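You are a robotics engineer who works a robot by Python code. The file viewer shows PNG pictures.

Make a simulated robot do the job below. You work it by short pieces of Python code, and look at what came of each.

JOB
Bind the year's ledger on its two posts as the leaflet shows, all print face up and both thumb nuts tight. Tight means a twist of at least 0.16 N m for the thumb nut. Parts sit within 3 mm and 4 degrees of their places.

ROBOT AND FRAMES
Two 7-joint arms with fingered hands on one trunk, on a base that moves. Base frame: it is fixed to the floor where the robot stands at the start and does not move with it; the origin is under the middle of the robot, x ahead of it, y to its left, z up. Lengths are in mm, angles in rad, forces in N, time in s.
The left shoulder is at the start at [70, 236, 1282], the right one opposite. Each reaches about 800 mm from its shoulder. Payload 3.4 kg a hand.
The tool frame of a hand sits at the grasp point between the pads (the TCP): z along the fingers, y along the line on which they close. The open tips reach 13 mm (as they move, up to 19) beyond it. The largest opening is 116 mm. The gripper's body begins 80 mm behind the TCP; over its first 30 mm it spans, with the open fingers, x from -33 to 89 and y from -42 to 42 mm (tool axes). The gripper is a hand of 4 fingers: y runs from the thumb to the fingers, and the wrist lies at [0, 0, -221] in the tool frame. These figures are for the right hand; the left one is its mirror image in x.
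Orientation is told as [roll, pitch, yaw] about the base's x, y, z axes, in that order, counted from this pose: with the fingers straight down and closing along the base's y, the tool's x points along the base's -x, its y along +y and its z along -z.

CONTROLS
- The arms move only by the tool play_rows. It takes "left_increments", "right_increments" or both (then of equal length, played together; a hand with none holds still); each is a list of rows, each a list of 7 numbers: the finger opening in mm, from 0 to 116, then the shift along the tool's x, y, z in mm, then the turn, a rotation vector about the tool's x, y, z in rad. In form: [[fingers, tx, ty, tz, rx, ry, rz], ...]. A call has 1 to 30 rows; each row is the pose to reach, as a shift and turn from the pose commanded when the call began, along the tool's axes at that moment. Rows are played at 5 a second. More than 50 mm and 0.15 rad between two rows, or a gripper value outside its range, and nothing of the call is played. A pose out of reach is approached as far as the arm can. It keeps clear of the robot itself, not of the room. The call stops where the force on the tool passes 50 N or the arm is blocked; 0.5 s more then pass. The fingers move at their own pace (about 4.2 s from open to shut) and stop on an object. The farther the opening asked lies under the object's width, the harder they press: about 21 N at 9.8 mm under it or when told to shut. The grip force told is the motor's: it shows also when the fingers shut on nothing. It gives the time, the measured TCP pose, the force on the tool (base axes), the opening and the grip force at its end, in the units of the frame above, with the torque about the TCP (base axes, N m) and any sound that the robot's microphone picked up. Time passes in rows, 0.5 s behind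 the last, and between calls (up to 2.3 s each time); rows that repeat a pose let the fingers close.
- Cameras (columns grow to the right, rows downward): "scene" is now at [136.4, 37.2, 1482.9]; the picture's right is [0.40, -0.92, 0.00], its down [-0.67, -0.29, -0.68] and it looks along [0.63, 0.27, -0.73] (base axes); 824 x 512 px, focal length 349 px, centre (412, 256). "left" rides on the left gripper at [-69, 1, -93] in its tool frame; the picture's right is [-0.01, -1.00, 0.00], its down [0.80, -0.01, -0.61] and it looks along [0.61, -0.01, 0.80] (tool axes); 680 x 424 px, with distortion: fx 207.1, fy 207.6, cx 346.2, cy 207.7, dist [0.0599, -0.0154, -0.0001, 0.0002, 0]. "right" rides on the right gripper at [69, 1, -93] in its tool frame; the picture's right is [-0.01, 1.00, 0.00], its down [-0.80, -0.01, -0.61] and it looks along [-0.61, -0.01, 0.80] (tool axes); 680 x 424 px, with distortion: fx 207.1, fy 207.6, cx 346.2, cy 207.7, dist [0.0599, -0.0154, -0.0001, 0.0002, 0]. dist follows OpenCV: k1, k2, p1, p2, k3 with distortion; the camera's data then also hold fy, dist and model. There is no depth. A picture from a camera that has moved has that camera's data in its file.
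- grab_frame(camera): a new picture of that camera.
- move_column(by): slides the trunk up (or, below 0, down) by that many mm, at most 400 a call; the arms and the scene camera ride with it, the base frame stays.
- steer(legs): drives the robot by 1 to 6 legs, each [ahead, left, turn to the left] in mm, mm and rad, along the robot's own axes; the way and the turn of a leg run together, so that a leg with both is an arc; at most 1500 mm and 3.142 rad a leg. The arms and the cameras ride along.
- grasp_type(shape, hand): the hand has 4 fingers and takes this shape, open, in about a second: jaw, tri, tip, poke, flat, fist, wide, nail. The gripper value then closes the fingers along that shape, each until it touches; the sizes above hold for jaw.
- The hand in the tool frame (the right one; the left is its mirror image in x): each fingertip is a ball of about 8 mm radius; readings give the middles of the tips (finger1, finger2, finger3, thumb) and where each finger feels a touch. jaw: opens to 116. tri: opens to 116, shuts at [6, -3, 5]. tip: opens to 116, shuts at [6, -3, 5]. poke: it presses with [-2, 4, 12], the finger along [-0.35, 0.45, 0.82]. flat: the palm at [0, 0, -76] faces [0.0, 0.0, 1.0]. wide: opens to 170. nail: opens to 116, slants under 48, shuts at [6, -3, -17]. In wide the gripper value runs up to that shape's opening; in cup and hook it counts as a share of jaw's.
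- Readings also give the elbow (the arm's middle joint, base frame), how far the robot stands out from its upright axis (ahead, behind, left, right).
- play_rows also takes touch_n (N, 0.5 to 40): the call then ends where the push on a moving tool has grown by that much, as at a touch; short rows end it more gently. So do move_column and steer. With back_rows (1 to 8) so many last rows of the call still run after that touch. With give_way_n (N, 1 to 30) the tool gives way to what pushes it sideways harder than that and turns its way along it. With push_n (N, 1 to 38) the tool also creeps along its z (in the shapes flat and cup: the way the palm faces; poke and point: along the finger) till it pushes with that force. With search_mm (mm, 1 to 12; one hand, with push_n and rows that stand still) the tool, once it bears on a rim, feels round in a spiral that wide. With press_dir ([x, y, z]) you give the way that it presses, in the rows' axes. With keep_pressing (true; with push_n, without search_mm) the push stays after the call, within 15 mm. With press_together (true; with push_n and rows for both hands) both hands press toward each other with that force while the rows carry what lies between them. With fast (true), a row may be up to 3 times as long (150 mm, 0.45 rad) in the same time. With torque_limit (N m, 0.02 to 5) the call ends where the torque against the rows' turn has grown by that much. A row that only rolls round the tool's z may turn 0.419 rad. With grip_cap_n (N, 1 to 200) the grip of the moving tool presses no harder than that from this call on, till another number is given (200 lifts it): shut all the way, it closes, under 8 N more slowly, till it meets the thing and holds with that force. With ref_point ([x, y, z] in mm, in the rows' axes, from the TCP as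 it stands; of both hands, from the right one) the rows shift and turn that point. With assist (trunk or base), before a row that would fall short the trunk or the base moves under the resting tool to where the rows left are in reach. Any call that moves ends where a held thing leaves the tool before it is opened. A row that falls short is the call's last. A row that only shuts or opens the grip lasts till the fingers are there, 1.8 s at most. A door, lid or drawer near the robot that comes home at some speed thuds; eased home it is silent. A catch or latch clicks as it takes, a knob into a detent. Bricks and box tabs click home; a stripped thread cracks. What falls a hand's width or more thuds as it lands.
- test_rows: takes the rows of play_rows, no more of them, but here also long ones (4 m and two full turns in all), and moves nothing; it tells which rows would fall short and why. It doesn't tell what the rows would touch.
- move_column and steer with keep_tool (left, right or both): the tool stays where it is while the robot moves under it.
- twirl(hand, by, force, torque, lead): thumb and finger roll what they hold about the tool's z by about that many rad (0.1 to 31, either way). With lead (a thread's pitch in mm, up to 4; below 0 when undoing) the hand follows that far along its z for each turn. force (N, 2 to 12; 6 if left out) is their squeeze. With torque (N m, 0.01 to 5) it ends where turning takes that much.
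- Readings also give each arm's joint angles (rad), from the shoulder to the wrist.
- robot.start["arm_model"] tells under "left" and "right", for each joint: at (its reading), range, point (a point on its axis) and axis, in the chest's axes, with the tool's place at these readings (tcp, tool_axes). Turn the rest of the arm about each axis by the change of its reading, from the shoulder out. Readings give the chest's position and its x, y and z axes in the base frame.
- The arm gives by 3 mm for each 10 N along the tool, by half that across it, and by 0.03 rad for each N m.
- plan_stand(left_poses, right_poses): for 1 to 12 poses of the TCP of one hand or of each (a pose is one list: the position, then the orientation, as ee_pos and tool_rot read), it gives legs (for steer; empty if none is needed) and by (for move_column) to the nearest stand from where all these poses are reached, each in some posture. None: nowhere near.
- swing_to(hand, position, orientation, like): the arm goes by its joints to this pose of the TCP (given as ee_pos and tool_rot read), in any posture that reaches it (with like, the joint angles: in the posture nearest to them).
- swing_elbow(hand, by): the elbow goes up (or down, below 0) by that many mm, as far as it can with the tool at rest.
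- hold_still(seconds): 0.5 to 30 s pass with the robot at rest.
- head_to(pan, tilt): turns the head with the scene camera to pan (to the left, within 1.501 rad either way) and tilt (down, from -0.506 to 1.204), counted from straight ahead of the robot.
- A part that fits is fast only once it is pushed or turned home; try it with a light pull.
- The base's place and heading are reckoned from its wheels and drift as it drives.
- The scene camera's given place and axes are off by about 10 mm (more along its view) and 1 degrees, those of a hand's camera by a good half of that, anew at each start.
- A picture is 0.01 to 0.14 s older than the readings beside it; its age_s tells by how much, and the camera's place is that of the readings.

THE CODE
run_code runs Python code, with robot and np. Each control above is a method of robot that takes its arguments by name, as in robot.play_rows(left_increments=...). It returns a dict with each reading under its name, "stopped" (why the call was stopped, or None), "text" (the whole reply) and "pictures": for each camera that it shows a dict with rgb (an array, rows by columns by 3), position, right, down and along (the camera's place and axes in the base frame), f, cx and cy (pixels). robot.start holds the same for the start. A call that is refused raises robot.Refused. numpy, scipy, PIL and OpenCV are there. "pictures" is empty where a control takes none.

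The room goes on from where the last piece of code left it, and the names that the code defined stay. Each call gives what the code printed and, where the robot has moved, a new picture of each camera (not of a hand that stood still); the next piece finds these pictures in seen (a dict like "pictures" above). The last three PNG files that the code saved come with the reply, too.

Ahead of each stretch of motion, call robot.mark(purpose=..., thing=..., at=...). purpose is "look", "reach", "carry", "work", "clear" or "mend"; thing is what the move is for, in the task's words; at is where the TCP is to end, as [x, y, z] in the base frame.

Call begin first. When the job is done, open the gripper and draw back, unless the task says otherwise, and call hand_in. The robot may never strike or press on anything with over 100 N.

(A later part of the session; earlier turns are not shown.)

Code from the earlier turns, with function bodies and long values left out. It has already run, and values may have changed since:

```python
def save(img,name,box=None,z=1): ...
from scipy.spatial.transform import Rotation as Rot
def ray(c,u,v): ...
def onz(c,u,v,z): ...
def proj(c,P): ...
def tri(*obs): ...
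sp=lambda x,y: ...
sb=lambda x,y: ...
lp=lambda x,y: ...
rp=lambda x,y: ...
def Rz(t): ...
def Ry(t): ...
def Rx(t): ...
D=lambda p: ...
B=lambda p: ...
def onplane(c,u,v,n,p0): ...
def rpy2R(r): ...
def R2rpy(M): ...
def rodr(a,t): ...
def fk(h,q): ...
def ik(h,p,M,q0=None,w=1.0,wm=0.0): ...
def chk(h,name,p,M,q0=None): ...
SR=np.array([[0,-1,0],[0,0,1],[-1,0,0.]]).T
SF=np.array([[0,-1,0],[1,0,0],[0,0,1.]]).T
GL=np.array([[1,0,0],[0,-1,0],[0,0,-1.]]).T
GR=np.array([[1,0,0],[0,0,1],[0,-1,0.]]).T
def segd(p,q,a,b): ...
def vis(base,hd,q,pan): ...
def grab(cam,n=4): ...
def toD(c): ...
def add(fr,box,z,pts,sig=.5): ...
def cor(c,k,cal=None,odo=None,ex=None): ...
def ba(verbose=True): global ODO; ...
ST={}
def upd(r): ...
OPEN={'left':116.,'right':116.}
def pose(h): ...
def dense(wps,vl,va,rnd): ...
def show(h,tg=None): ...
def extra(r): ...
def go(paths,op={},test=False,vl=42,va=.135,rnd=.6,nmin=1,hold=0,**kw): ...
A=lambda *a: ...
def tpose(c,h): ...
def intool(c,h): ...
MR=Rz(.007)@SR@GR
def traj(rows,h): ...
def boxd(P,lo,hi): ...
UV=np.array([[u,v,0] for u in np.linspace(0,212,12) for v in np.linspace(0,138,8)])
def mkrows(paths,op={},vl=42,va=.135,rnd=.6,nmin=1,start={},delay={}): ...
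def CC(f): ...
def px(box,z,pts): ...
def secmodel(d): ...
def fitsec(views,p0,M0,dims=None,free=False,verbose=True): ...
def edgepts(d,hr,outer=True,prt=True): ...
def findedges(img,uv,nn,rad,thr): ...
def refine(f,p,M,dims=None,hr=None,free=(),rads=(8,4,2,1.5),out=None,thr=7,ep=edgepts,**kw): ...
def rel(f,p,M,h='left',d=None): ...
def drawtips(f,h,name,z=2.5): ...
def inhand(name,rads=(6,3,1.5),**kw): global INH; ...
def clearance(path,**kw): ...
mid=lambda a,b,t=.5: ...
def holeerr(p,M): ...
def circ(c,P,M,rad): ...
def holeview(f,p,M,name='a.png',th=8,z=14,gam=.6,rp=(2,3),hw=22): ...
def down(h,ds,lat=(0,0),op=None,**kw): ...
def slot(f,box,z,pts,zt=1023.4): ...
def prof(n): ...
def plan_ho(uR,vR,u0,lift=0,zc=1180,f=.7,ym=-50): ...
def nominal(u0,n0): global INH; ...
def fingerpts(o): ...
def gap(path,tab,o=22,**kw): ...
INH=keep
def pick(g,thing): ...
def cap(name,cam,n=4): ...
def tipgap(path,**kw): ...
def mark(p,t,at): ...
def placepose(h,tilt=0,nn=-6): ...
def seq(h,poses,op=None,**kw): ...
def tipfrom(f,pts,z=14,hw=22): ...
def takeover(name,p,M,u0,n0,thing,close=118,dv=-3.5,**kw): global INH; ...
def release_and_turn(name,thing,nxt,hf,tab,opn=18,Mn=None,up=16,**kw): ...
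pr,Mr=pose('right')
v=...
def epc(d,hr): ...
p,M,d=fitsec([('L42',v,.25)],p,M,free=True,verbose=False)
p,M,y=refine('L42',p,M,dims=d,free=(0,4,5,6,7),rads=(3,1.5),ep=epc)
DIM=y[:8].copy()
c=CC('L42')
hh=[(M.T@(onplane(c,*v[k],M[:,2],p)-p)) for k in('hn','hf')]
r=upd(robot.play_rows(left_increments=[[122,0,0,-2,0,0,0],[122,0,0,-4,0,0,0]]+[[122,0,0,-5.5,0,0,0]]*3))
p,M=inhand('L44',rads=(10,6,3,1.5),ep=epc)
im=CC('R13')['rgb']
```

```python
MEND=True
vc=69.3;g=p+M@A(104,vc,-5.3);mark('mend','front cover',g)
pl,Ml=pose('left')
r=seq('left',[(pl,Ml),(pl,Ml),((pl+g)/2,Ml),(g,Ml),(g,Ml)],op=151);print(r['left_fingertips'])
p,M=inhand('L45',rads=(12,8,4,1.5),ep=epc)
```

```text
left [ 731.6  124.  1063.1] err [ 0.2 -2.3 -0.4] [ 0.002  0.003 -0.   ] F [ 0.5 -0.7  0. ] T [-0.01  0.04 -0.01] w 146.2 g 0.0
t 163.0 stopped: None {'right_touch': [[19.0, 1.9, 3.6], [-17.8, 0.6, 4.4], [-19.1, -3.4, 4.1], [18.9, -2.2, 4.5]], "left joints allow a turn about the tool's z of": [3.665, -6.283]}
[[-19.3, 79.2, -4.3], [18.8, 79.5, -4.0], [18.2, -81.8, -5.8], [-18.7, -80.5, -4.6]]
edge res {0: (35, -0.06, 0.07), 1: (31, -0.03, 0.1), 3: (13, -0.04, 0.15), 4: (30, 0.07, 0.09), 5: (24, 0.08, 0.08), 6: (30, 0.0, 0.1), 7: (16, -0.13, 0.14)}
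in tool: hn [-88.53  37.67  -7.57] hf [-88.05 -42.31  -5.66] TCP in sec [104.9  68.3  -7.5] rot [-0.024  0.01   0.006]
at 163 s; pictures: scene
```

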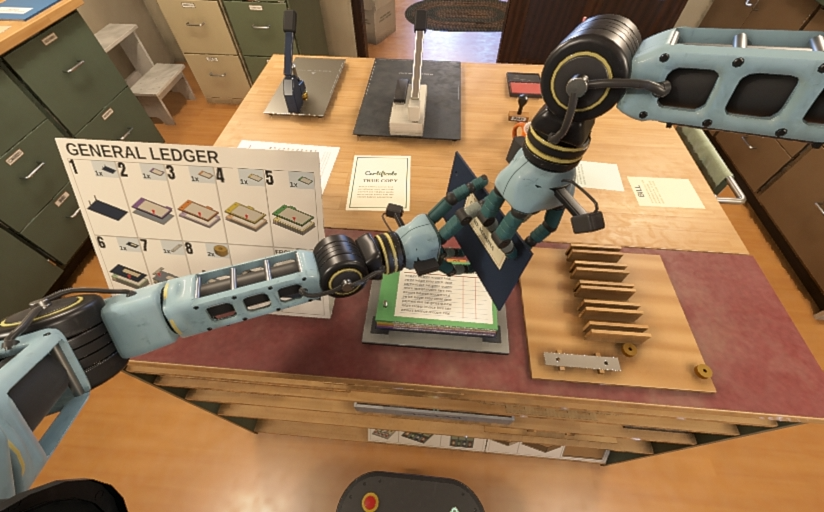

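```python
r=upd(robot.play_rows(left_increments=[[151,0,-.5,-1.2,-.018,0.004,0]]+[[151,0,-.8,-2.1,-.031,0.008,0]]*2))
def edges():
    o=[]
    for u,v in((-19,0),(19,0),(19,DIM[1]),(-19,DIM[1])):
        u0=(-INH[1].T@INH[0])[0];o.append((INH[0]+INH[1]@A(u0+u,v,0))[2])
    print('face z at fingers',np.round(o,1),'tips',np.array(ST['left_fingertips'])[:,1:].ravel());return np.array(o)
INH=(-GL.T@A(105,69,-5.4),GL.T.copy());p,M=inhand('L46',rads=(12,8,4,1.5),ep=epc);e=edges()
if np.all((e>-7)&(e<-4)):
    r=upd(robot.play_rows(left_increments=[[122,0,0,0,0,0,0]]*2));OPEN['left']=122.;show('left');extra(r)
    print('outward force on left',D(r['left_mean force'])@pose('left')[1][:,2])
    p,M=inhand('L47',rads=(12,8,4,1.5),ep=epc);edges()
```

```text
edge res {0: (35, 0.01, 0.11), 1: (34, 0.01, 0.09), 3: (14, 0.05, 0.15), 4: (30, 0.03, 0.07), 5: (24, 0.06, 0.08), 6: (30, -0.01, 0.09), 7: (16, -0.06, 0.06)}
in tool: hn [-88.52  39.36  -5.56] hf [-88.03 -40.64  -5.67] TCP in sec [105.   69.8  -5.5] rot [ 0.001 -0.001  0.006]
face z at fingers [-5.5 -5.4 -5.6 -5.7] tips [ 81.   -4.6  81.8  -5.5 -82.7  -5.4 -80.5  -4.6]
left [ 730.7  128.8 1064.8]  F [-1.1  3.4  1.4] T [-0.1  -0.01 -0.01] w 135.4 g 21.0
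t 165.5 stopped: None {'left_mean force': [-1.06, 1.43, 0.74], 'left_touch': [[-18.8, 71.6, 0.0], [19.1, 70.7, -0.1], [18.9, -70.1, -2.0], [-18.4, -69.7, -2.6]], 'right_mean force': [1.41, -1.4, -1.42], 'right_touch': [[18.9, 1.5, 3.6], [-18.2, 1.6, 2.9], [-18.8, -3.0, 3.8], [19.5, -1.5, 3.8]], "left joints allow a turn about the tool's z of": [3.665, -4.014]}
outward force on left -1.8081641715162071
edge res {0: (29, -0.0, 0.08), 1: (31, -0.06, 0.1), 3: (15, -0.12, 0.22), 4: (30, 0.09, 0.09), 5: (24, 0.1, 0.1), 6: (30, -0.0, 0.1), 7: (16, -0.02, 0.1)}
in tool: hn [-88.33  39.99   0.1 ] hf [-88.07 -40.01  -0.94] TCP in sec [104.9  70.2  -1.9] rot [0.013 0.017 0.003]
face z at fingers [-0.7 -1.3 -3.1 -2.5] tips [ 75.7  -1.1  76.5  -1.6 -75.2  -0.7 -75.4  -1.2]
at 166 s; pictures: scene, left
```

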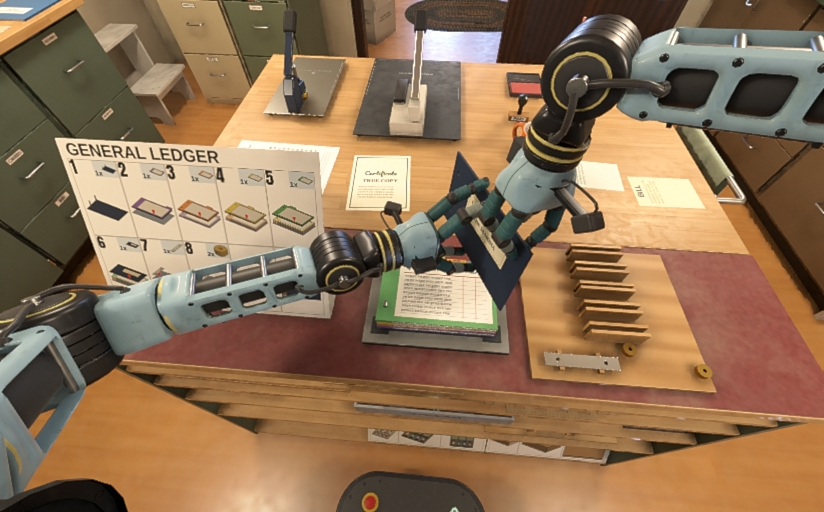

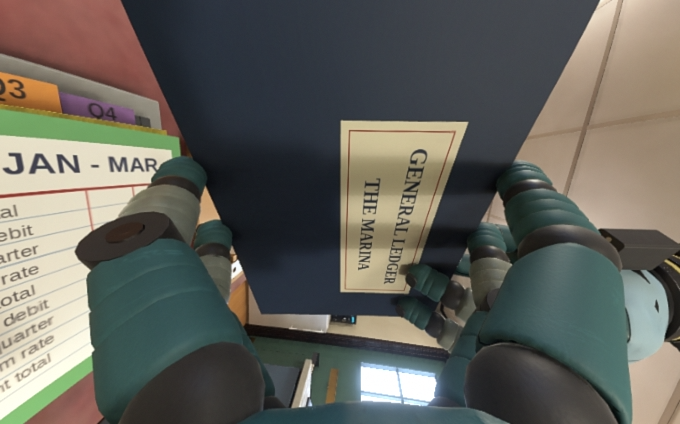

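```python
r=upd(robot.play_rows(left_increments=[[122,0,0,-1.5,0,0,0],[122,0,0,-3,0,0,0],[122,0,0,-4.5,0,0,0]]+[[122,0,0,-6,0,0,0]]*4));show('left');show('right');extra(r)
if 'left_mean force' in r: print('outward force on left',D(r['left_mean force'])@pose('left')[1][:,2],-D(r['right_mean force'])@pose('left')[1][:,2])
p,M=inhand('L48',rads=(12,8,4,1.5),ep=epc);edges()
```

```text
left [ 729.1  134.4 1066.7]  F [ 1.3 -0.7  3.8] T [0.   0.13 0.05] w 101.7 g 0.4
right [ 672.    95.6 1115.6]  F [-1.9 -0.1 -5.1] T [-0.11  0.19  0.05] w 0.3 g 20.6
t 167.4 stopped: None {'left_mean force': [2.04, 0.82, 3.27], 'left_touch': [None, None, [19.8, -57.6, 1.9], [-18.0, -50.3, 3.4]], 'right_mean force': [-1.94, -0.42, -4.23], 'right_touch': [[18.7, 1.8, 3.1], [-17.6, 1.3, 3.4], [-18.9, -2.3, 5.2], [18.5, -1.6, 3.9]], "left joints allow a turn about the tool's z of": [3.665, -4.014]}
outward force on left 0.6386286804107402 0.7206429052382148
edge res {0: (8, -0.15, 0.82), 1: (13, -0.32, 0.85), 3: (12, -0.05, 0.1), 4: (13, -0.07, 1.07), 5: (4, -0.53, 1.86), 6: (5, 0.66, 0.92), 7: (16, 0.37, 0.46)}
in tool: hn [-87.94  34.4    1.33] hf [-83.22 -45.46   2.04] TCP in sec [102.5  69.4   1.3] rot [-0.009  0.004  0.059]
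face z at fingers [0.8 0.6 1.9 2. ] tips [ 59.2   4.8  57.1   4.  -62.8   4.1 -57.9   5.3]
at 167 s; pictures: scene, left
```

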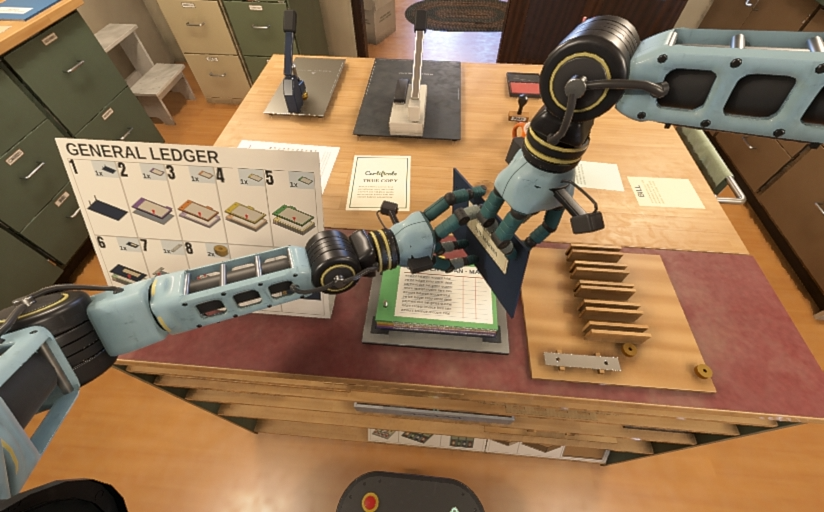

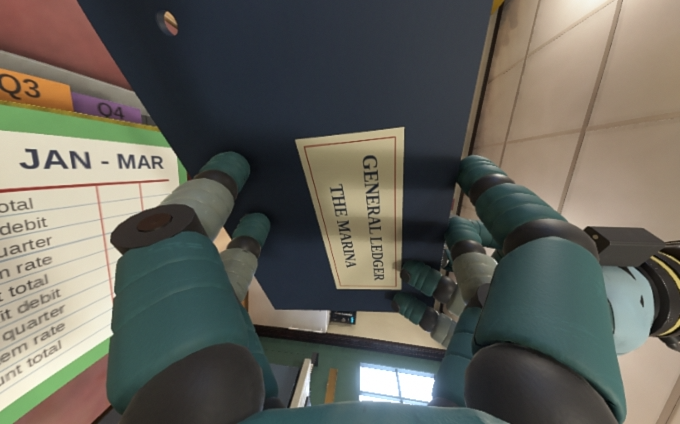

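```python
p0_,M0_,_=fitsec([('L48',dict(hn=A(166,22),pBL=A(295,139),pTL=A(404,126),pBR=A(334,289),pTR=A(401,290),BR=A(273,308)),1)],p,M)
p,M,y=refine('L48',p0_,M0_,rads=(4,2,1.5),ep=epc,out='a.png');INH=rel('L48',p,M)
pr,Mr=pose('right');print([(M.T@(pr+Mr@np.array(t)-p)).round(1) for t in ST['right_fingertips']],Rot.from_matrix((Mr@GR.T).T@M).as_rotvec())
chest=D(ST['chest position']);print(ST['left_joint angles'],ST['right_joint angles'])
def GP(beta,s=1):
    z=A(np.cos(beta),np.sin(beta),0);y=A(0,0,s);return np.c_[np.cross(y,z),y,z]
pc=A(626,287.5,951)
for s_ in(1,-1):
  for beta in(1.57,1.3,1.05):
    best=None
    for q0_ in(ST['left_joint angles'],[0,.3,-.5,1.8,0,.5,0],[0,.3,-.5,1.8,-2.4,.8,0],[-.2,.5,-.8,1.8,1,-.8,0]):
        q,e,mg=ik('left',pc+SF@A(100,8,-2)-chest,SF@GP(beta,s_),q0_,1,3);print(s_,beta,q,'%.1f %.2f'%(e,mg),(fk('left',q)[2][3]+chest).round())
```

```text
res [ 0.4 -0.6 -1.1 -0.2 -0.   0.8  1.5 -0.5 -0.8 -0.1  0.5  0.8]
edge res {0: (24, 0.08, 0.09), 1: (27, -0.08, 0.29), 3: (13, -0.11, 0.11), 4: (30, 0.09, 0.09), 5: (30, 0.21, 0.21), 6: (30, -0.01, 0.1), 7: (16, -0.1, 0.1)}
in tool: hn [-70.46  68.25  14.87] hf [-82.96 -10.35   6.73] TCP in sec [97.3 87.4  6.3] rot [ 0.104  0.026 -0.156]
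[array([190.8, 116.9,   3.5]), array([153.6, 124.4,   3.3]), array([153.3, 121.7, -10.6]), array([190.3, 115.8, -11.2])] [ 0.094 -0.04   0.166]
[0.805, 0.702, -1.299, 1.866, -1.986, 0.033, -0.187] [2.032, 0.639, -1.941, 1.841, -1.155, 1.346, 2.187]
1 1.57 [ 1.397 -0.362 -2.546  1.718 -2.842  1.987 -0.522] 38.6 0.02 [ 547.  322. 1217.]
1 1.57 [-0.383  0.002 -0.832  1.677  1.156  0.849 -1.367] 0.0 0.40 [ 221.  413. 1022.]
1 1.57 [-0.277  0.087 -0.947  1.677 -1.831 -0.965  1.723] 0.0 0.49 [ 246.  434. 1015.]
1 1.57 [-0.361  0.021 -0.856  1.677  1.191  0.873 -1.381] 0.0 0.42 [ 226.  418. 1020.]
1 1.3 [ 1.581 -0.381 -2.546  1.96  -2.842  1.953 -0.471] 71.9 0.02 [ 553.  317. 1263.]
1 1.3 [-0.546 -0.003 -0.6    1.819  0.721  0.378 -0.992] 0.0 0.40 [ 183.  417. 1037.]
1 1.3 [-0.662 -0.204 -0.452  1.819 -0.035  0.304 -0.39 ] 0.1 0.20 [ 162.  366. 1058.]
1 1.3 [-0.469  0.098 -0.691  1.819  0.991  0.466 -1.177] 0.0 0.50 [ 201.  442. 1029.]
1 1.05 [-0.21   0.549 -0.658  1.889 -2.842 -0.168 -2.982] 93.8 0.02 [ 277.  562. 1042.]
1 1.05 [-0.497  0.145 -0.54   1.885  0.116  0.187 -0.249] 0.0 0.55 [ 197.  459. 1032.]
1 1.05 [-0.585 -0.026 -0.413  1.885 -0.794  0.25   0.532] 0.0 0.38 [ 176.  415. 1041.]
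1 1.05 [-0.437  0.235 -0.62   1.885  0.637  0.224 -0.698] 0.0 0.63 [ 212.  481. 1029.]
-1 1.57 [-0.102  0.188 -1.134  1.677 -1.631 -1.146 -1.452] 0.0 0.59 [ 289.  460. 1010.]
-1 1.57 [-0.131  0.175 -1.104  1.677 -1.661 -1.117 -1.45 ] 0.0 0.58 [ 282.  456. 1010.]
-1 1.57 [-0.336  0.042 -0.883  1.677 -1.913 -0.901 -1.394] 0.0 0.44 [ 232.  423. 1018.]
-1 1.57 [-0.286  0.081 -0.937  1.677  1.299  0.956  1.726] 0.0 0.48 [ 244.  433. 1015.]
-1 1.3 [-0.033  0.415 -1.178  1.818 -1.556 -0.928 -1.383] 0.0 0.69 [ 307.  520. 1022.]
-1 1.3 [-0.142  0.366 -1.059  1.818 -1.649 -0.826 -1.379] 0.0 0.69 [ 282.  508. 1020.]
-1 1.3 [-0.401  0.173 -0.77   1.818 -1.99  -0.548 -1.268] 0.0 0.57 [ 218.  461. 1024.]
-1 1.3 [-0.313  0.253 -0.87   1.819  1.3    0.648  1.809] 0.0 0.65 [ 240.  481. 1021.]
-1 1.05 [ 0.071  0.598 -1.219  1.884 -1.564 -0.718 -1.223] 0.0 0.63 [ 332.  566. 1044.]
-1 1.05 [-0.082  0.538 -1.046  1.885 -1.68  -0.589 -1.212] 0.0 0.63 [ 299.  553. 1036.]
-1 1.05 [-0.333  0.356 -0.75   1.884 -2.059 -0.335 -1.037] 0.0 0.63 [ 239.  511. 1028.]
-1 1.05 [-0.612 -0.09  -0.37   1.885  2.154 -0.3    0.679] 0.0 0.31 [ 171.  399. 1045.]
at 167 s; pictures: a.png
```

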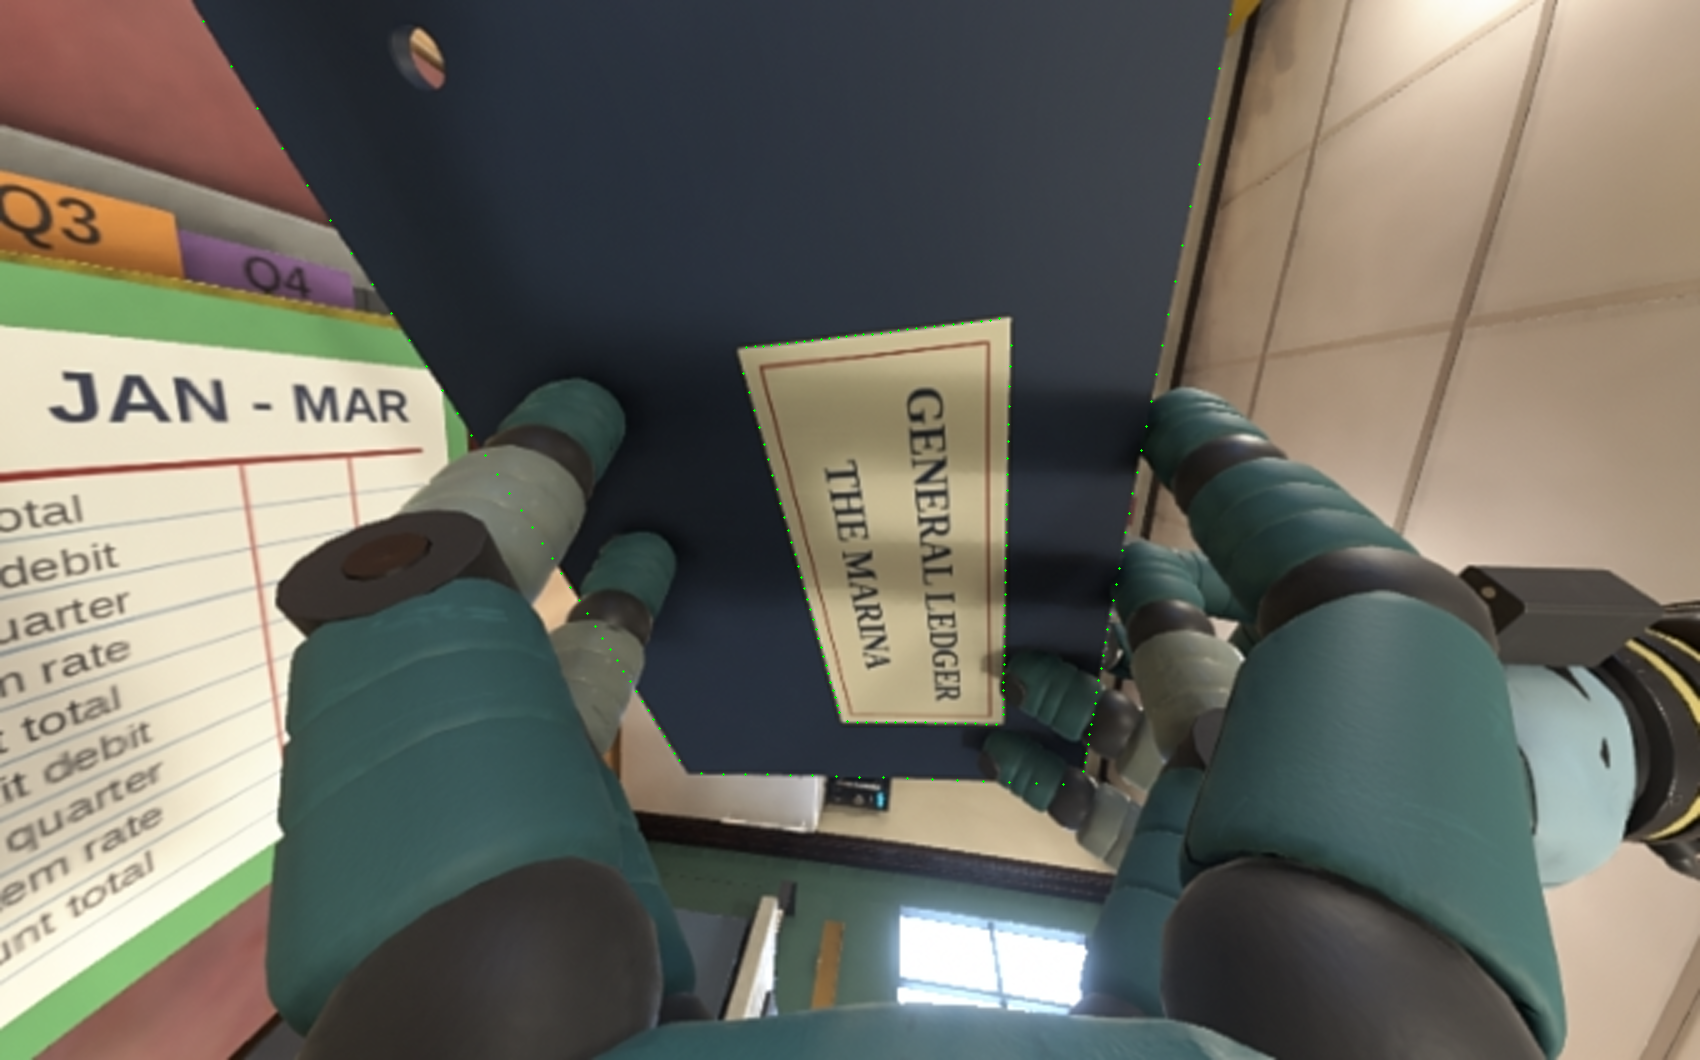

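```python
RIN=(Mr.T@(p-pr),Mr.T@M)
GB=GP(np.pi/2,-1)
Mc=Rz(.4)@Rx(1.3)@SR;TL=A(620,190,1110);pc=TL-Mc@A(92,5,-2)
MRt=Mc@RIN[1].T;PRt=pc-MRt@RIN[0];print(PRt,MRt)
chk('right','ho',PRt,MRt,ST['right_joint angles']);q=chk('left','pre',TL-70*Mc[:,1],Mc@GB,ST['left_joint angles']);q=chk('left','ho',TL,Mc@GB,q)
pl,Ml=pose('left');back=pl-Ml[:,2]*70
mark('mend','front cover',back)
r=go({'left':[(back,Ml)]},{'left':140},vl=20)
r=upd(robot.grasp_type(shape='jaw',hand='left'));OPEN['left']=116.;extra(r)
cap('L49','left',6);p,M,y=refine('L49',p,M,rads=(10,6,3,1.5),ep=epc);pr,Mr=pose('right');RIN=(Mr.T@(p-pr),Mr.T@M)
print([(M.T@(pr+Mr@np.array(t)-p)).round(1) for t in ST['right_fingertips']],Rot.from_matrix((Mr@GR.T).T@M).as_rotvec())
MRt=Mc@RIN[1].T;PRt=pc-MRt@RIN[0]
path={'left':[(TL-75*Mc[:,1],Mc@GB)],'right':[((pr+PRt)/2+[15,-45,25],mid(Mr,MRt,.5)),(PRt,MRt)]}
KW=dict(vl=25,va={'left':.13,'right':.095},rnd=1.0)
rows=mkrows(path,**KW);o=[]
for (a,Ma),(b,Mb) in zip(traj(rows,'right'),traj(rows,'left')):
    P=a+(RIN[0]+UV@RIN[1].T)@Ma.T;o.append((round(P[:,2].min()),round(boxd((P-b)@Mb,(-95,-75,-250),(45,75,13)))))
print(o);print(robot.test_rows(**rows)['text'])
```

```text
[ 674.466   65.529 1064.379] [[ 0.07  -0.878 -0.474]
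 [-0.082 -0.479  0.874]
 [-0.994 -0.022 -0.105]]
right ho [ 1.113  0.753 -1.454  1.106 -0.355  1.659 -0.357] err 0.0 margin 0.35 elbow [ 503. -205. 1190.]
left pre [ 0.75   1.201 -1.643  2.151 -2.359 -0.755 -1.559] err 0.0 margin 0.36 elbow [ 389.  678. 1191.]
left ho [ 0.852  0.996 -1.646  2.123 -2.125 -0.615 -1.733] err 0.0 margin 0.39 elbow [ 433.  648. 1169.]
left [ 696.2  194.5 1074.2] err [-1.9 -1.6 -0.2] [ 0.002 -0.003 -0.   ] F [-0.6  0.6  0. ] T [-0.02  0.03  0.  ] w 139.6 g 0.1
t 169.2 stopped: None {'right_touch': [[18.5, 1.6, 3.8], [-19.0, 0.8, 2.6], [-18.6, -2.2, 5.5], [17.5, -1.5, 4.1]], "left joints allow a turn about the tool's z of": [3.665, -3.316]}
t 170.1 stopped: None {'right_touch': [[19.1, 1.9, 4.2], [-17.5, 1.1, 2.2], [-18.9, -3.3, 5.5], [18.6, -1.3, 4.4]]}
edge res {0: (40, -0.01, 0.09), 1: (33, -0.01, 0.09), 3: (15, -0.01, 0.11), 4: (30, 0.09, 0.09), 5: (29, 0.1, 0.1), 6: (30, -0.0, 0.1), 7: (16, -0.01, 0.09)}
[array([191.2, 115. ,   5. ]), array([153.8, 122. ,   4.8]), array([153.2, 120.4,  -9.3]), array([190.9, 114.7,  -9.7])] [ 0.042 -0.03   0.147]
[(971, 59), (975, 63), (983, 63), (994, 62), (994, 62), (993, 62), (993, 64), (993, 66), (994, 67), (995, 69), (996, 71), (997, 73), (996, 72), (995, 68), (993, 62), (992, 55), (992, 48), (992, 47), (992, 47), (992, 49), (992, 51), (993, 54), (993, 56), (993, 57)]
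every row is in reach
left fingertips at the last pose, as now bent (base frame): [[492.0, 512.0, 1109.0], [500.0, 505.0, 1073.0], [406.0, 410.0, 1072.0], [400.0, 417.0, 1109.0]]
right fingertips at the last pose, as now bent (base frame): [[589.0, 316.0, 1043.0], [586.0, 318.0, 1081.0], [595.0, 329.0, 1081.0], [598.0, 326.0, 1044.0]]
at 170 s; pictures: scene, left
```

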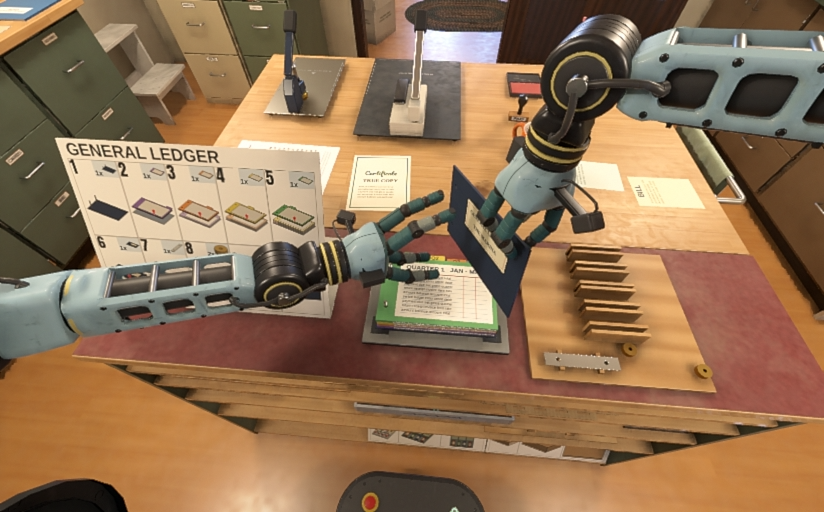

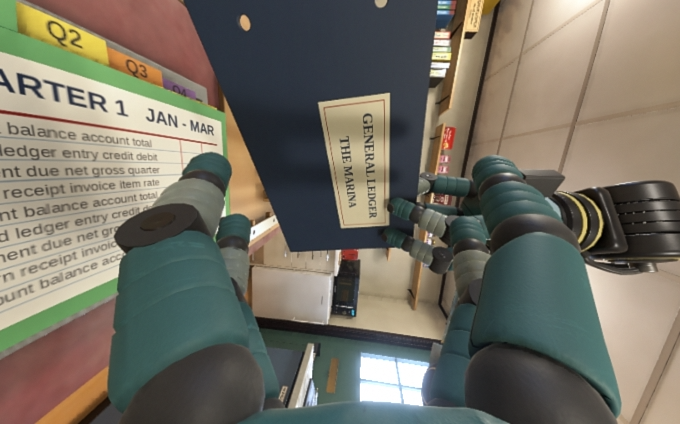

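```python
e=Rot.from_matrix(M@SR.T).as_euler('ZYX');print(e)
wp=[]
for t in(.25,.5,.75,1):
    ee=e*(1-t)+A(.4,0,1.3)*t;Mk=Rot.from_euler('ZYX',ee).as_matrix()@SR
    wp.append((pr*(1-t)+PRt*t+A(15,-45,25)*np.sin(np.pi*t),Mk@RIN[1].T))
path['right']=wp;rows=mkrows(path,**KW);o=[]
for (a,Ma),(b,Mb) in zip(traj(rows,'right'),traj(rows,'left')):
    P=a+(RIN[0]+UV@RIN[1].T)@Ma.T;o.append((round(P[:,2].min()),round(boxd((P-b)@Mb,(-95,-75,-250),(45,75,13)))))
o=np.array(o);t=robot.test_rows(**rows)['text'];print(len(o),o.min(0),t.split('\n')[0])
if o[:,1].min()>30 and o[:,0].min()>960 and 'every row' in t:
    mark('mend','front cover',TL);r=go(path,{'left':26},**KW);print(r['left_joint angles'],r['right_joint angles'])
    cap('S9','scene',8);cap('L50','left',6);pr,Mr=pose('right')
    p,M,y=refine('S9',pr+Mr@RIN[0],Mr@RIN[1],rads=(4,2,1.5),ep=epc,out='a.png');print(p-pc,Rot.from_matrix(Mc.T@M).as_rotvec())
```

```text
[-1.124  0.053 -0.151]
26 [971  48] every row is in reach
left [ 589.4  256.6 1088.5] err [-2.5  0.  -1.4] [0.001 0.    0.001] F [ 0.5 -0.   0.7] T [ 0.01 -0.    0.01] w 24.9 g 0.1
right [ 671.8   66.2 1062.9] err [-0.5 -0.3 -0.6] [ 0.001 -0.001 -0.006] F [-0.4  1.  -1.2] T [-0.09  0.01  0.  ] w 0.7 g 21.1
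t 175.8 stopped: None {'right_touch': [[19.2, 1.3, 4.1], [-18.2, 1.3, 2.7], [-19.6, -2.3, 4.5], [17.7, -1.5, 4.6]], "left joints allow a turn about the tool's z of": [1.745, -4.712], "right joints allow a turn about the tool's z of": [3.665, -2.793]}
[0.354, 1.206, -1.222, 2.168, -2.557, -0.684, -1.417] [1.271, 0.831, -1.721, 1.225, -0.19, 1.532, -0.442]
edge res {0: (40, -0.02, 0.08), 1: (35, 0.17, 0.26), 2: (14, -1.85, 1.85), 3: (15, 0.37, 0.43), 4: (30, -0.01, 0.11), 5: (30, -0.22, 0.22), 6: (30, 0.02, 0.09), 7: (16, -0.24, 0.24)}
[-4.702 -0.054  0.286] [-0.004  0.009  0.005]
at 176 s; pictures: scene, right, left
```

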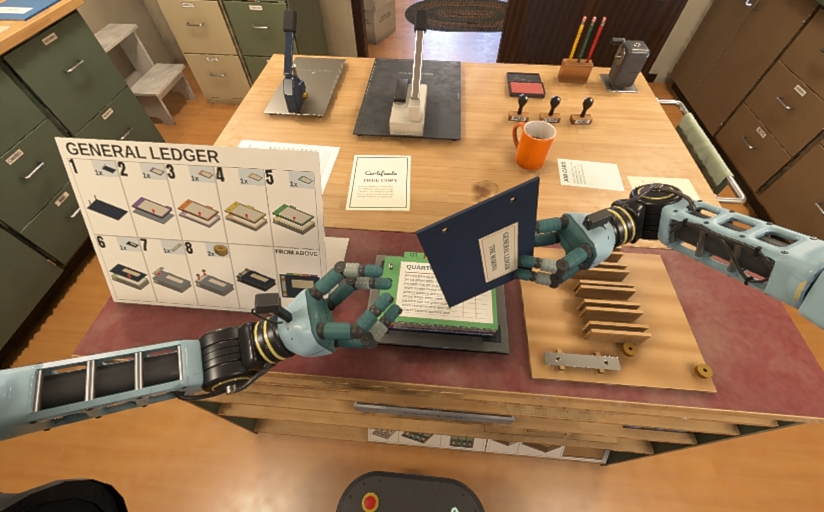

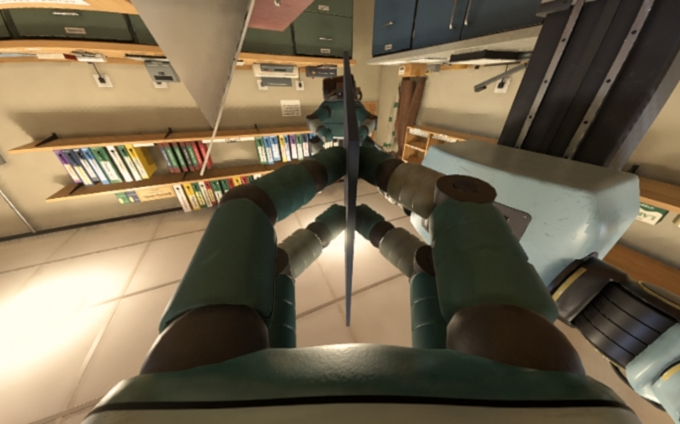

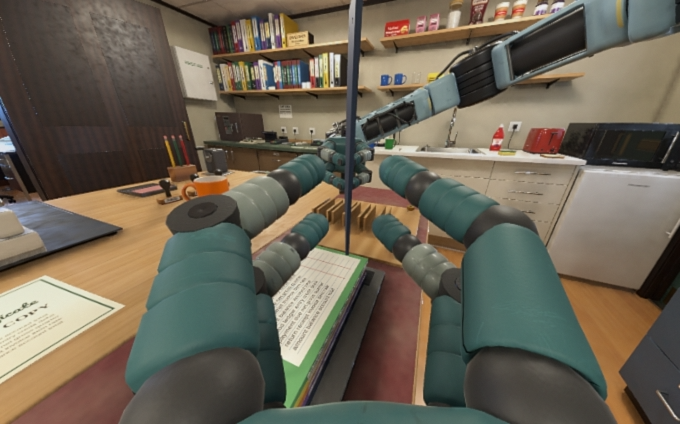

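```python
pk,Mk=pr+Mr@RIN[0],Mr@RIN[1];c=CC('L50')
for u,v_ in((356,5),(352,110),(347.3,252)): print((Mk.T@(onplane(c,u,v_,Mk[:,1],pk)-pk)).round(1))
print('scene fit',(Mk.T@(p+M@A(92,0,0)-pk)).round(1))
nn=(Mk.T@(onplane(c,352,110,Mk[:,1],pk)-pk))[2]
g=pk+Mk@A(92,4,nn)
r=go({'left':[(g-Mk[:,1]*35,Mk@GB),(g,Mk@GB)]},vl=16)
cap('L51','left',6);cap('S10','scene',8)
save(CC('L50')['rgb'],'a.png',(320,215,380,275),12);save(CC('L51')['rgb'],'b.png',(300,280,400,400),8);save(CC('S10')['rgb'],'c.png',(370,170,560,330),6)
```

```text
[ 9.4 -0.   0.6]
[60.2 -0.   0.3]
[209.6   0.   -0.2]
scene fit [90.6 -1.1  3.8]
left [ 615.7  192.2 1109.2] err [-2.1  2.2  0.1] [-0.002  0.002 -0.003] F [0.4 0.9 0.2] T [-0.    0.02  0.01] w 24.9 g 0.1
t 177.7 stopped: None {'right_touch': [[18.9, 1.8, 4.2], [-17.7, 3.3, 2.8], [-19.1, -1.6, 4.4], [17.6, -2.4, 3.7]], "left joints allow a turn about the tool's z of": [1.745, -4.887]}
at 178 s; pictures: scene, left, a.png, b.png, c.png
```

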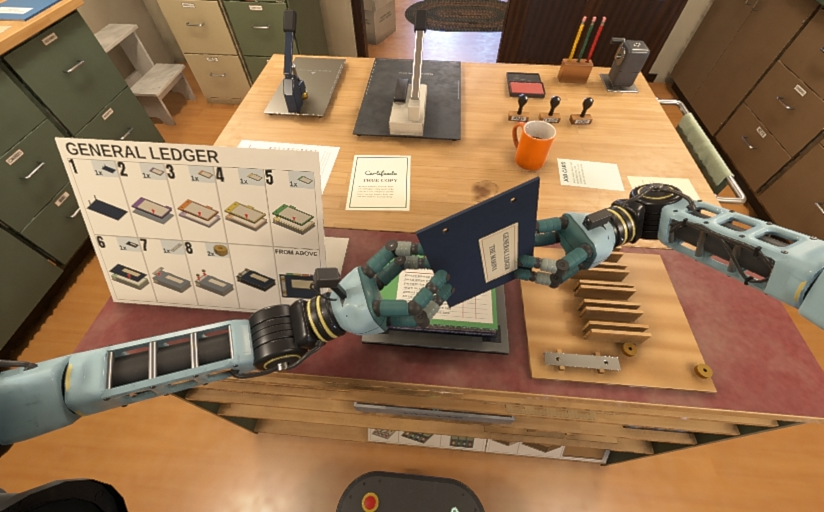

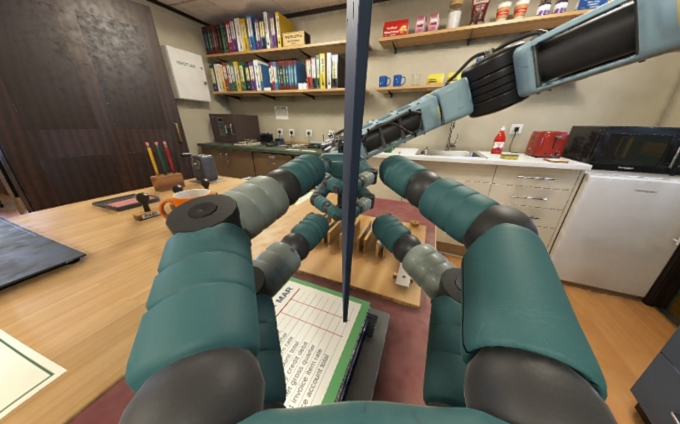

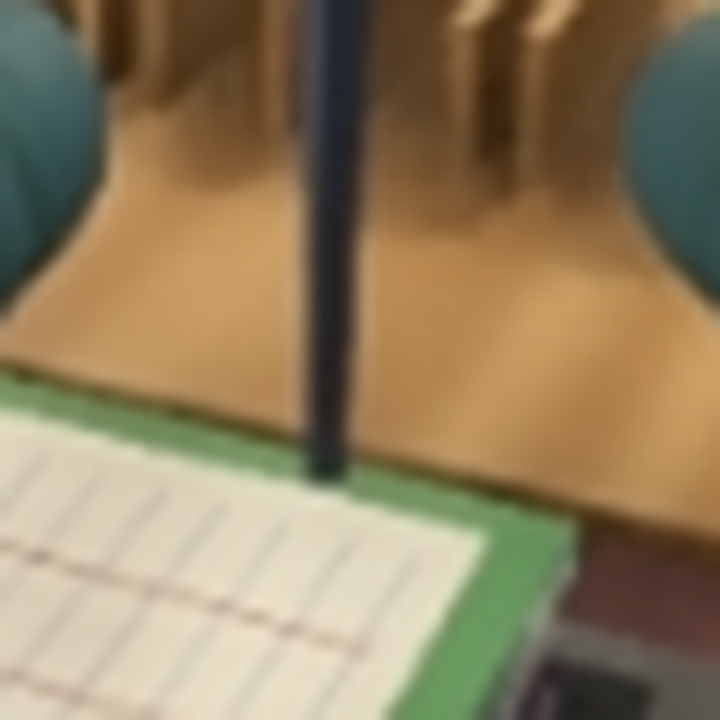

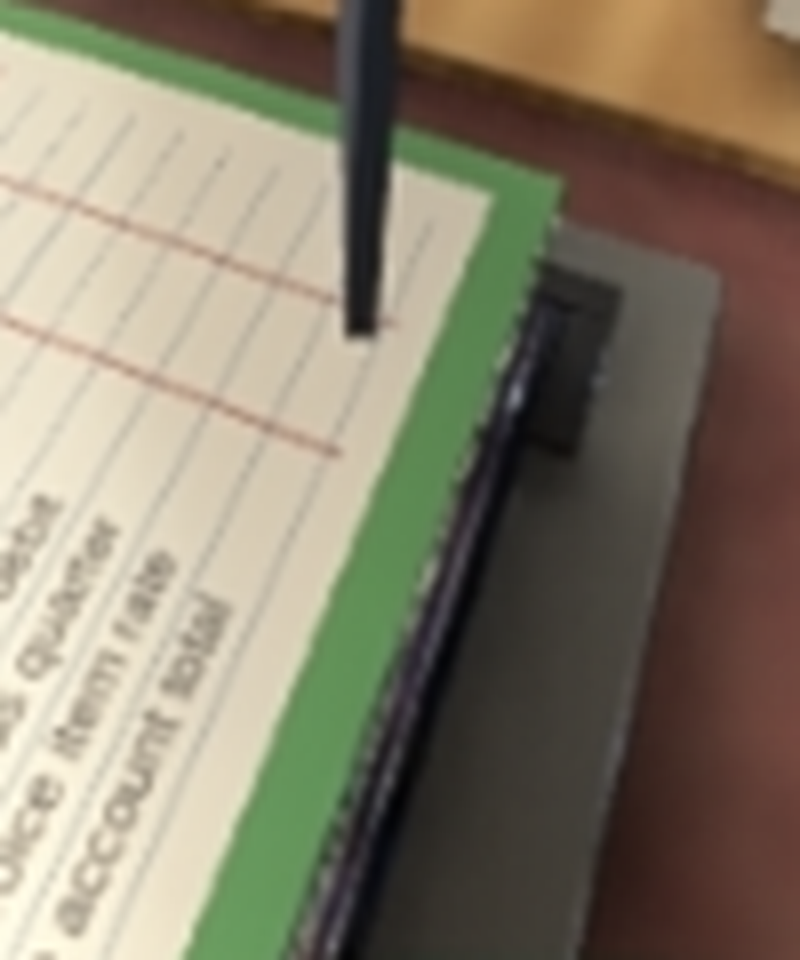

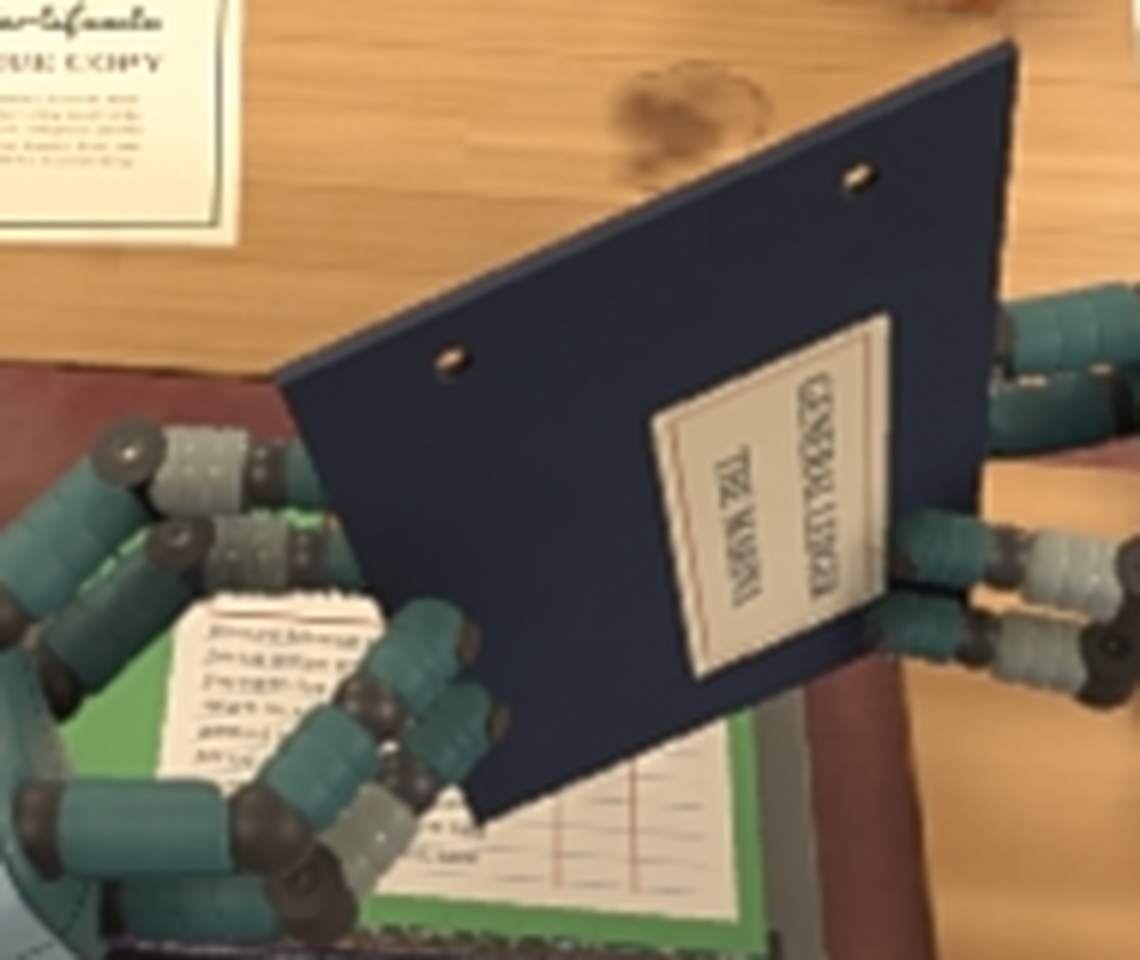

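```python
P,e=tri((CC('L50'),*px((320,215),12,{'a':(326,484)})['a']),(CC('L51'),*px((300,280),8,{'a':(360,338)})['a']))
pl,Ml=pose('left');print('BR in tool',(Ml.T@(P-pl)).round(1),e,'kin',(Ml.T@(pk+Mk@A(214.3,0,0)-pl)).round(1))
dz=5.5+((Ml.T@(P-pl))[2]+(Ml.T@(pk+Mk@A(92,0,0)-pl))[2])/2;print(dz)
if abs(dz)<7:
    r=upd(robot.play_rows(left_increments=[[26,0,0,float(dz),0,0,0]]+[[0,0,0,float(dz),0,0,0]]*2));OPEN['left']=0.;show('left');show('right');extra(r)
    cap('L52','left',6);save(CC('L52')['rgb'],'a.png',(250,0,450,350),3)
```

```text
BR in tool [118.7   1.6  -5.1] [0.2, 0.2] kin [121.2   0.6  -2.9]
1.4095807830187503
left [ 615.   188.7 1109.5]  F [ 0.4 -0.6 -0.4] T [ 0.02 -0.06  0.04] w 0.1 g 21.2
right [ 671.7   66.1 1063. ]  F [-1.7  1.1 -0.4] T [-0.09  0.03  0.02] w 0.7 g 21.1
t 179.6 stopped: None {'left_mean force': [0.97, -0.3, -0.06], 'left_touch': [[-19.7, 2.2, 4.4], [19.4, 2.2, 4.8], [18.4, -2.0, 3.9], [-19.1, -2.1, 3.8]], 'right_mean force': [-1.09, 0.19, -1.13], 'right_touch': [[19.4, 1.3, 4.7], [-17.3, 1.8, 3.2], [-18.8, -1.8, 3.9], [17.5, -2.8, 3.4]], "left joints allow a turn about the tool's z of": [1.745, -4.887]}
at 180 s; pictures: scene, left, a.png
```

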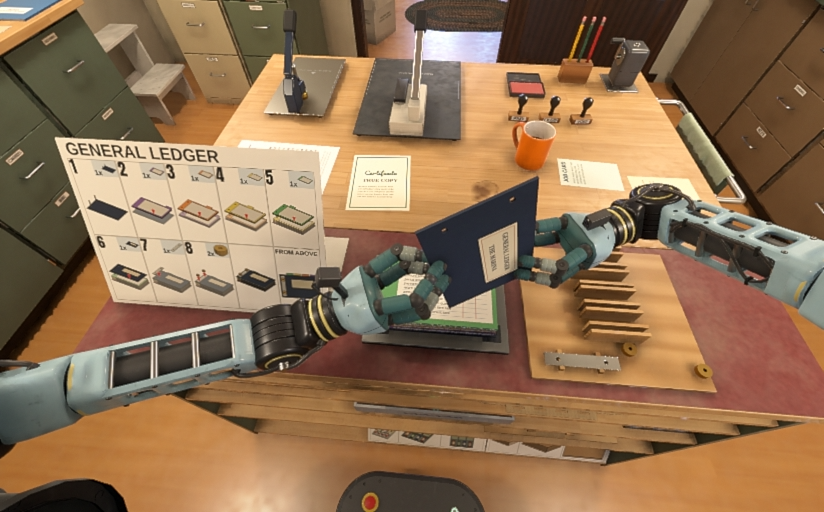

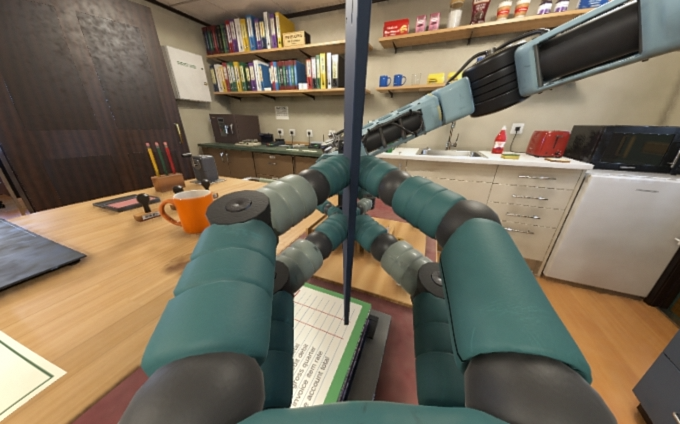

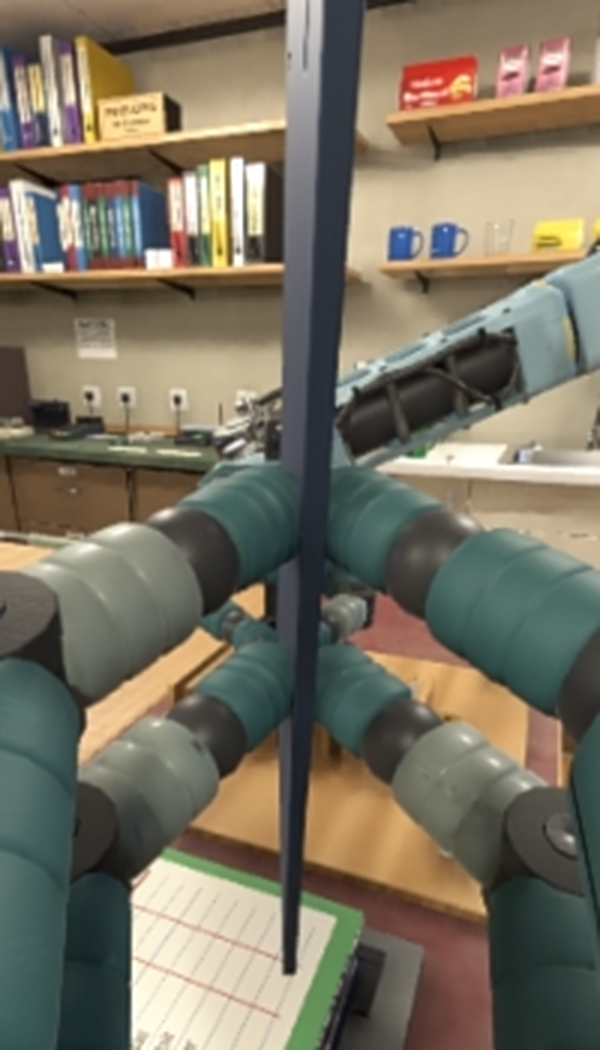

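```python
MEND=False
mark('clear','front cover',A(700,-70,1130))
r=upd(robot.play_rows(right_increments=[[22,0,0,0,0,0,0]]));OPEN['right']=22.;show('left');extra(r)
INH=(-GB.T@A(94.5,5.5,-2),GB.T.copy())
pl,Ml=pose('left');pr,Mr=pose('right');e0=Rot.from_matrix(Ml@INH[1]@SF.T).as_euler('ZYX');print(e0)
pf=placepose(987)[0]
def cw(t):
    ee=e0*(1-t);P=pl*(1-t)+pf*t;P[2]=pf[2]+(pl[2]-pf[2])*np.sin(ee[2]);return P,Rot.from_euler('ZYX',ee).as_matrix()@SF@INH[1].T
W1=[cw(t) for t in(.15,.3,.45,.6)];W2=[cw(t) for t in(.75,.88)]+[placepose(987)]
path={'left':W1,'right':[(pr-Mr[:,2]*60,Mr),(A(700,-70,1130),MR)]}
KW=dict(vl={'left':20,'right':32},va={'left':.09,'right':.135},delay={'left':4})
clearance(path,**KW);print(gap(path,300,**KW))
print(robot.test_rows(**mkrows({'left':W1+W2},vl=30,va=.12))['text'])
```

```text
left [ 614.8  188.9 1109.2]  F [ 0.2 -0.2 -0.3] T [ 0.03  0.05 -0.01] w 0.1 g 21.0
t 180.8 stopped: None {'left_mean force': [0.61, -0.06, -0.1], 'left_touch': [[-19.6, 2.8, 4.1], [18.6, 2.3, 5.0], [19.4, -1.7, 3.7], [-18.3, -2.8, 3.9]], 'right_mean force': [-0.59, 0.08, -0.34], "right joints allow a turn about the tool's z of": [3.665, -2.793]}
[-1.183 -0.271  1.57 ]
zmin,posts,rack,right [(995, 111, 56, 0), (995, 111, 56, 0), (995, 111, 56, 0), (995, 111, 56, 19), (994, 112, 56, 31), (994, 113, 57, 36), (993, 115, 58, 41), (992, 118, 59, 48), (991, 123, 60, 55), (990, 127, 60, 64), (989, 132, 61, 75), (989, 136, 61, 86), (988, 138, 61, 98), (987, 140, 61, 111), (986, 140, 61, 121), (985, 139, 61, 129), (984, 135, 62, 135), (984, 133, 63, 138), (984, 130, 63, 140), (984, 129, 63, 141)]
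every row is in reach
[3, 2, 12, 32, 43, 49, 55, 62, 69, 77, 86, 97, 108, 120, 129, 136, 141, 143, 144, 144]
every row is in reach
left fingertips at the last pose, as now bent (base frame): [[508.0, 442.0, 978.0], [523.0, 408.0, 978.0], [523.0, 407.0, 992.0], [508.0, 442.0, 992.0]]
at 181 s; pictures: scene, right
```

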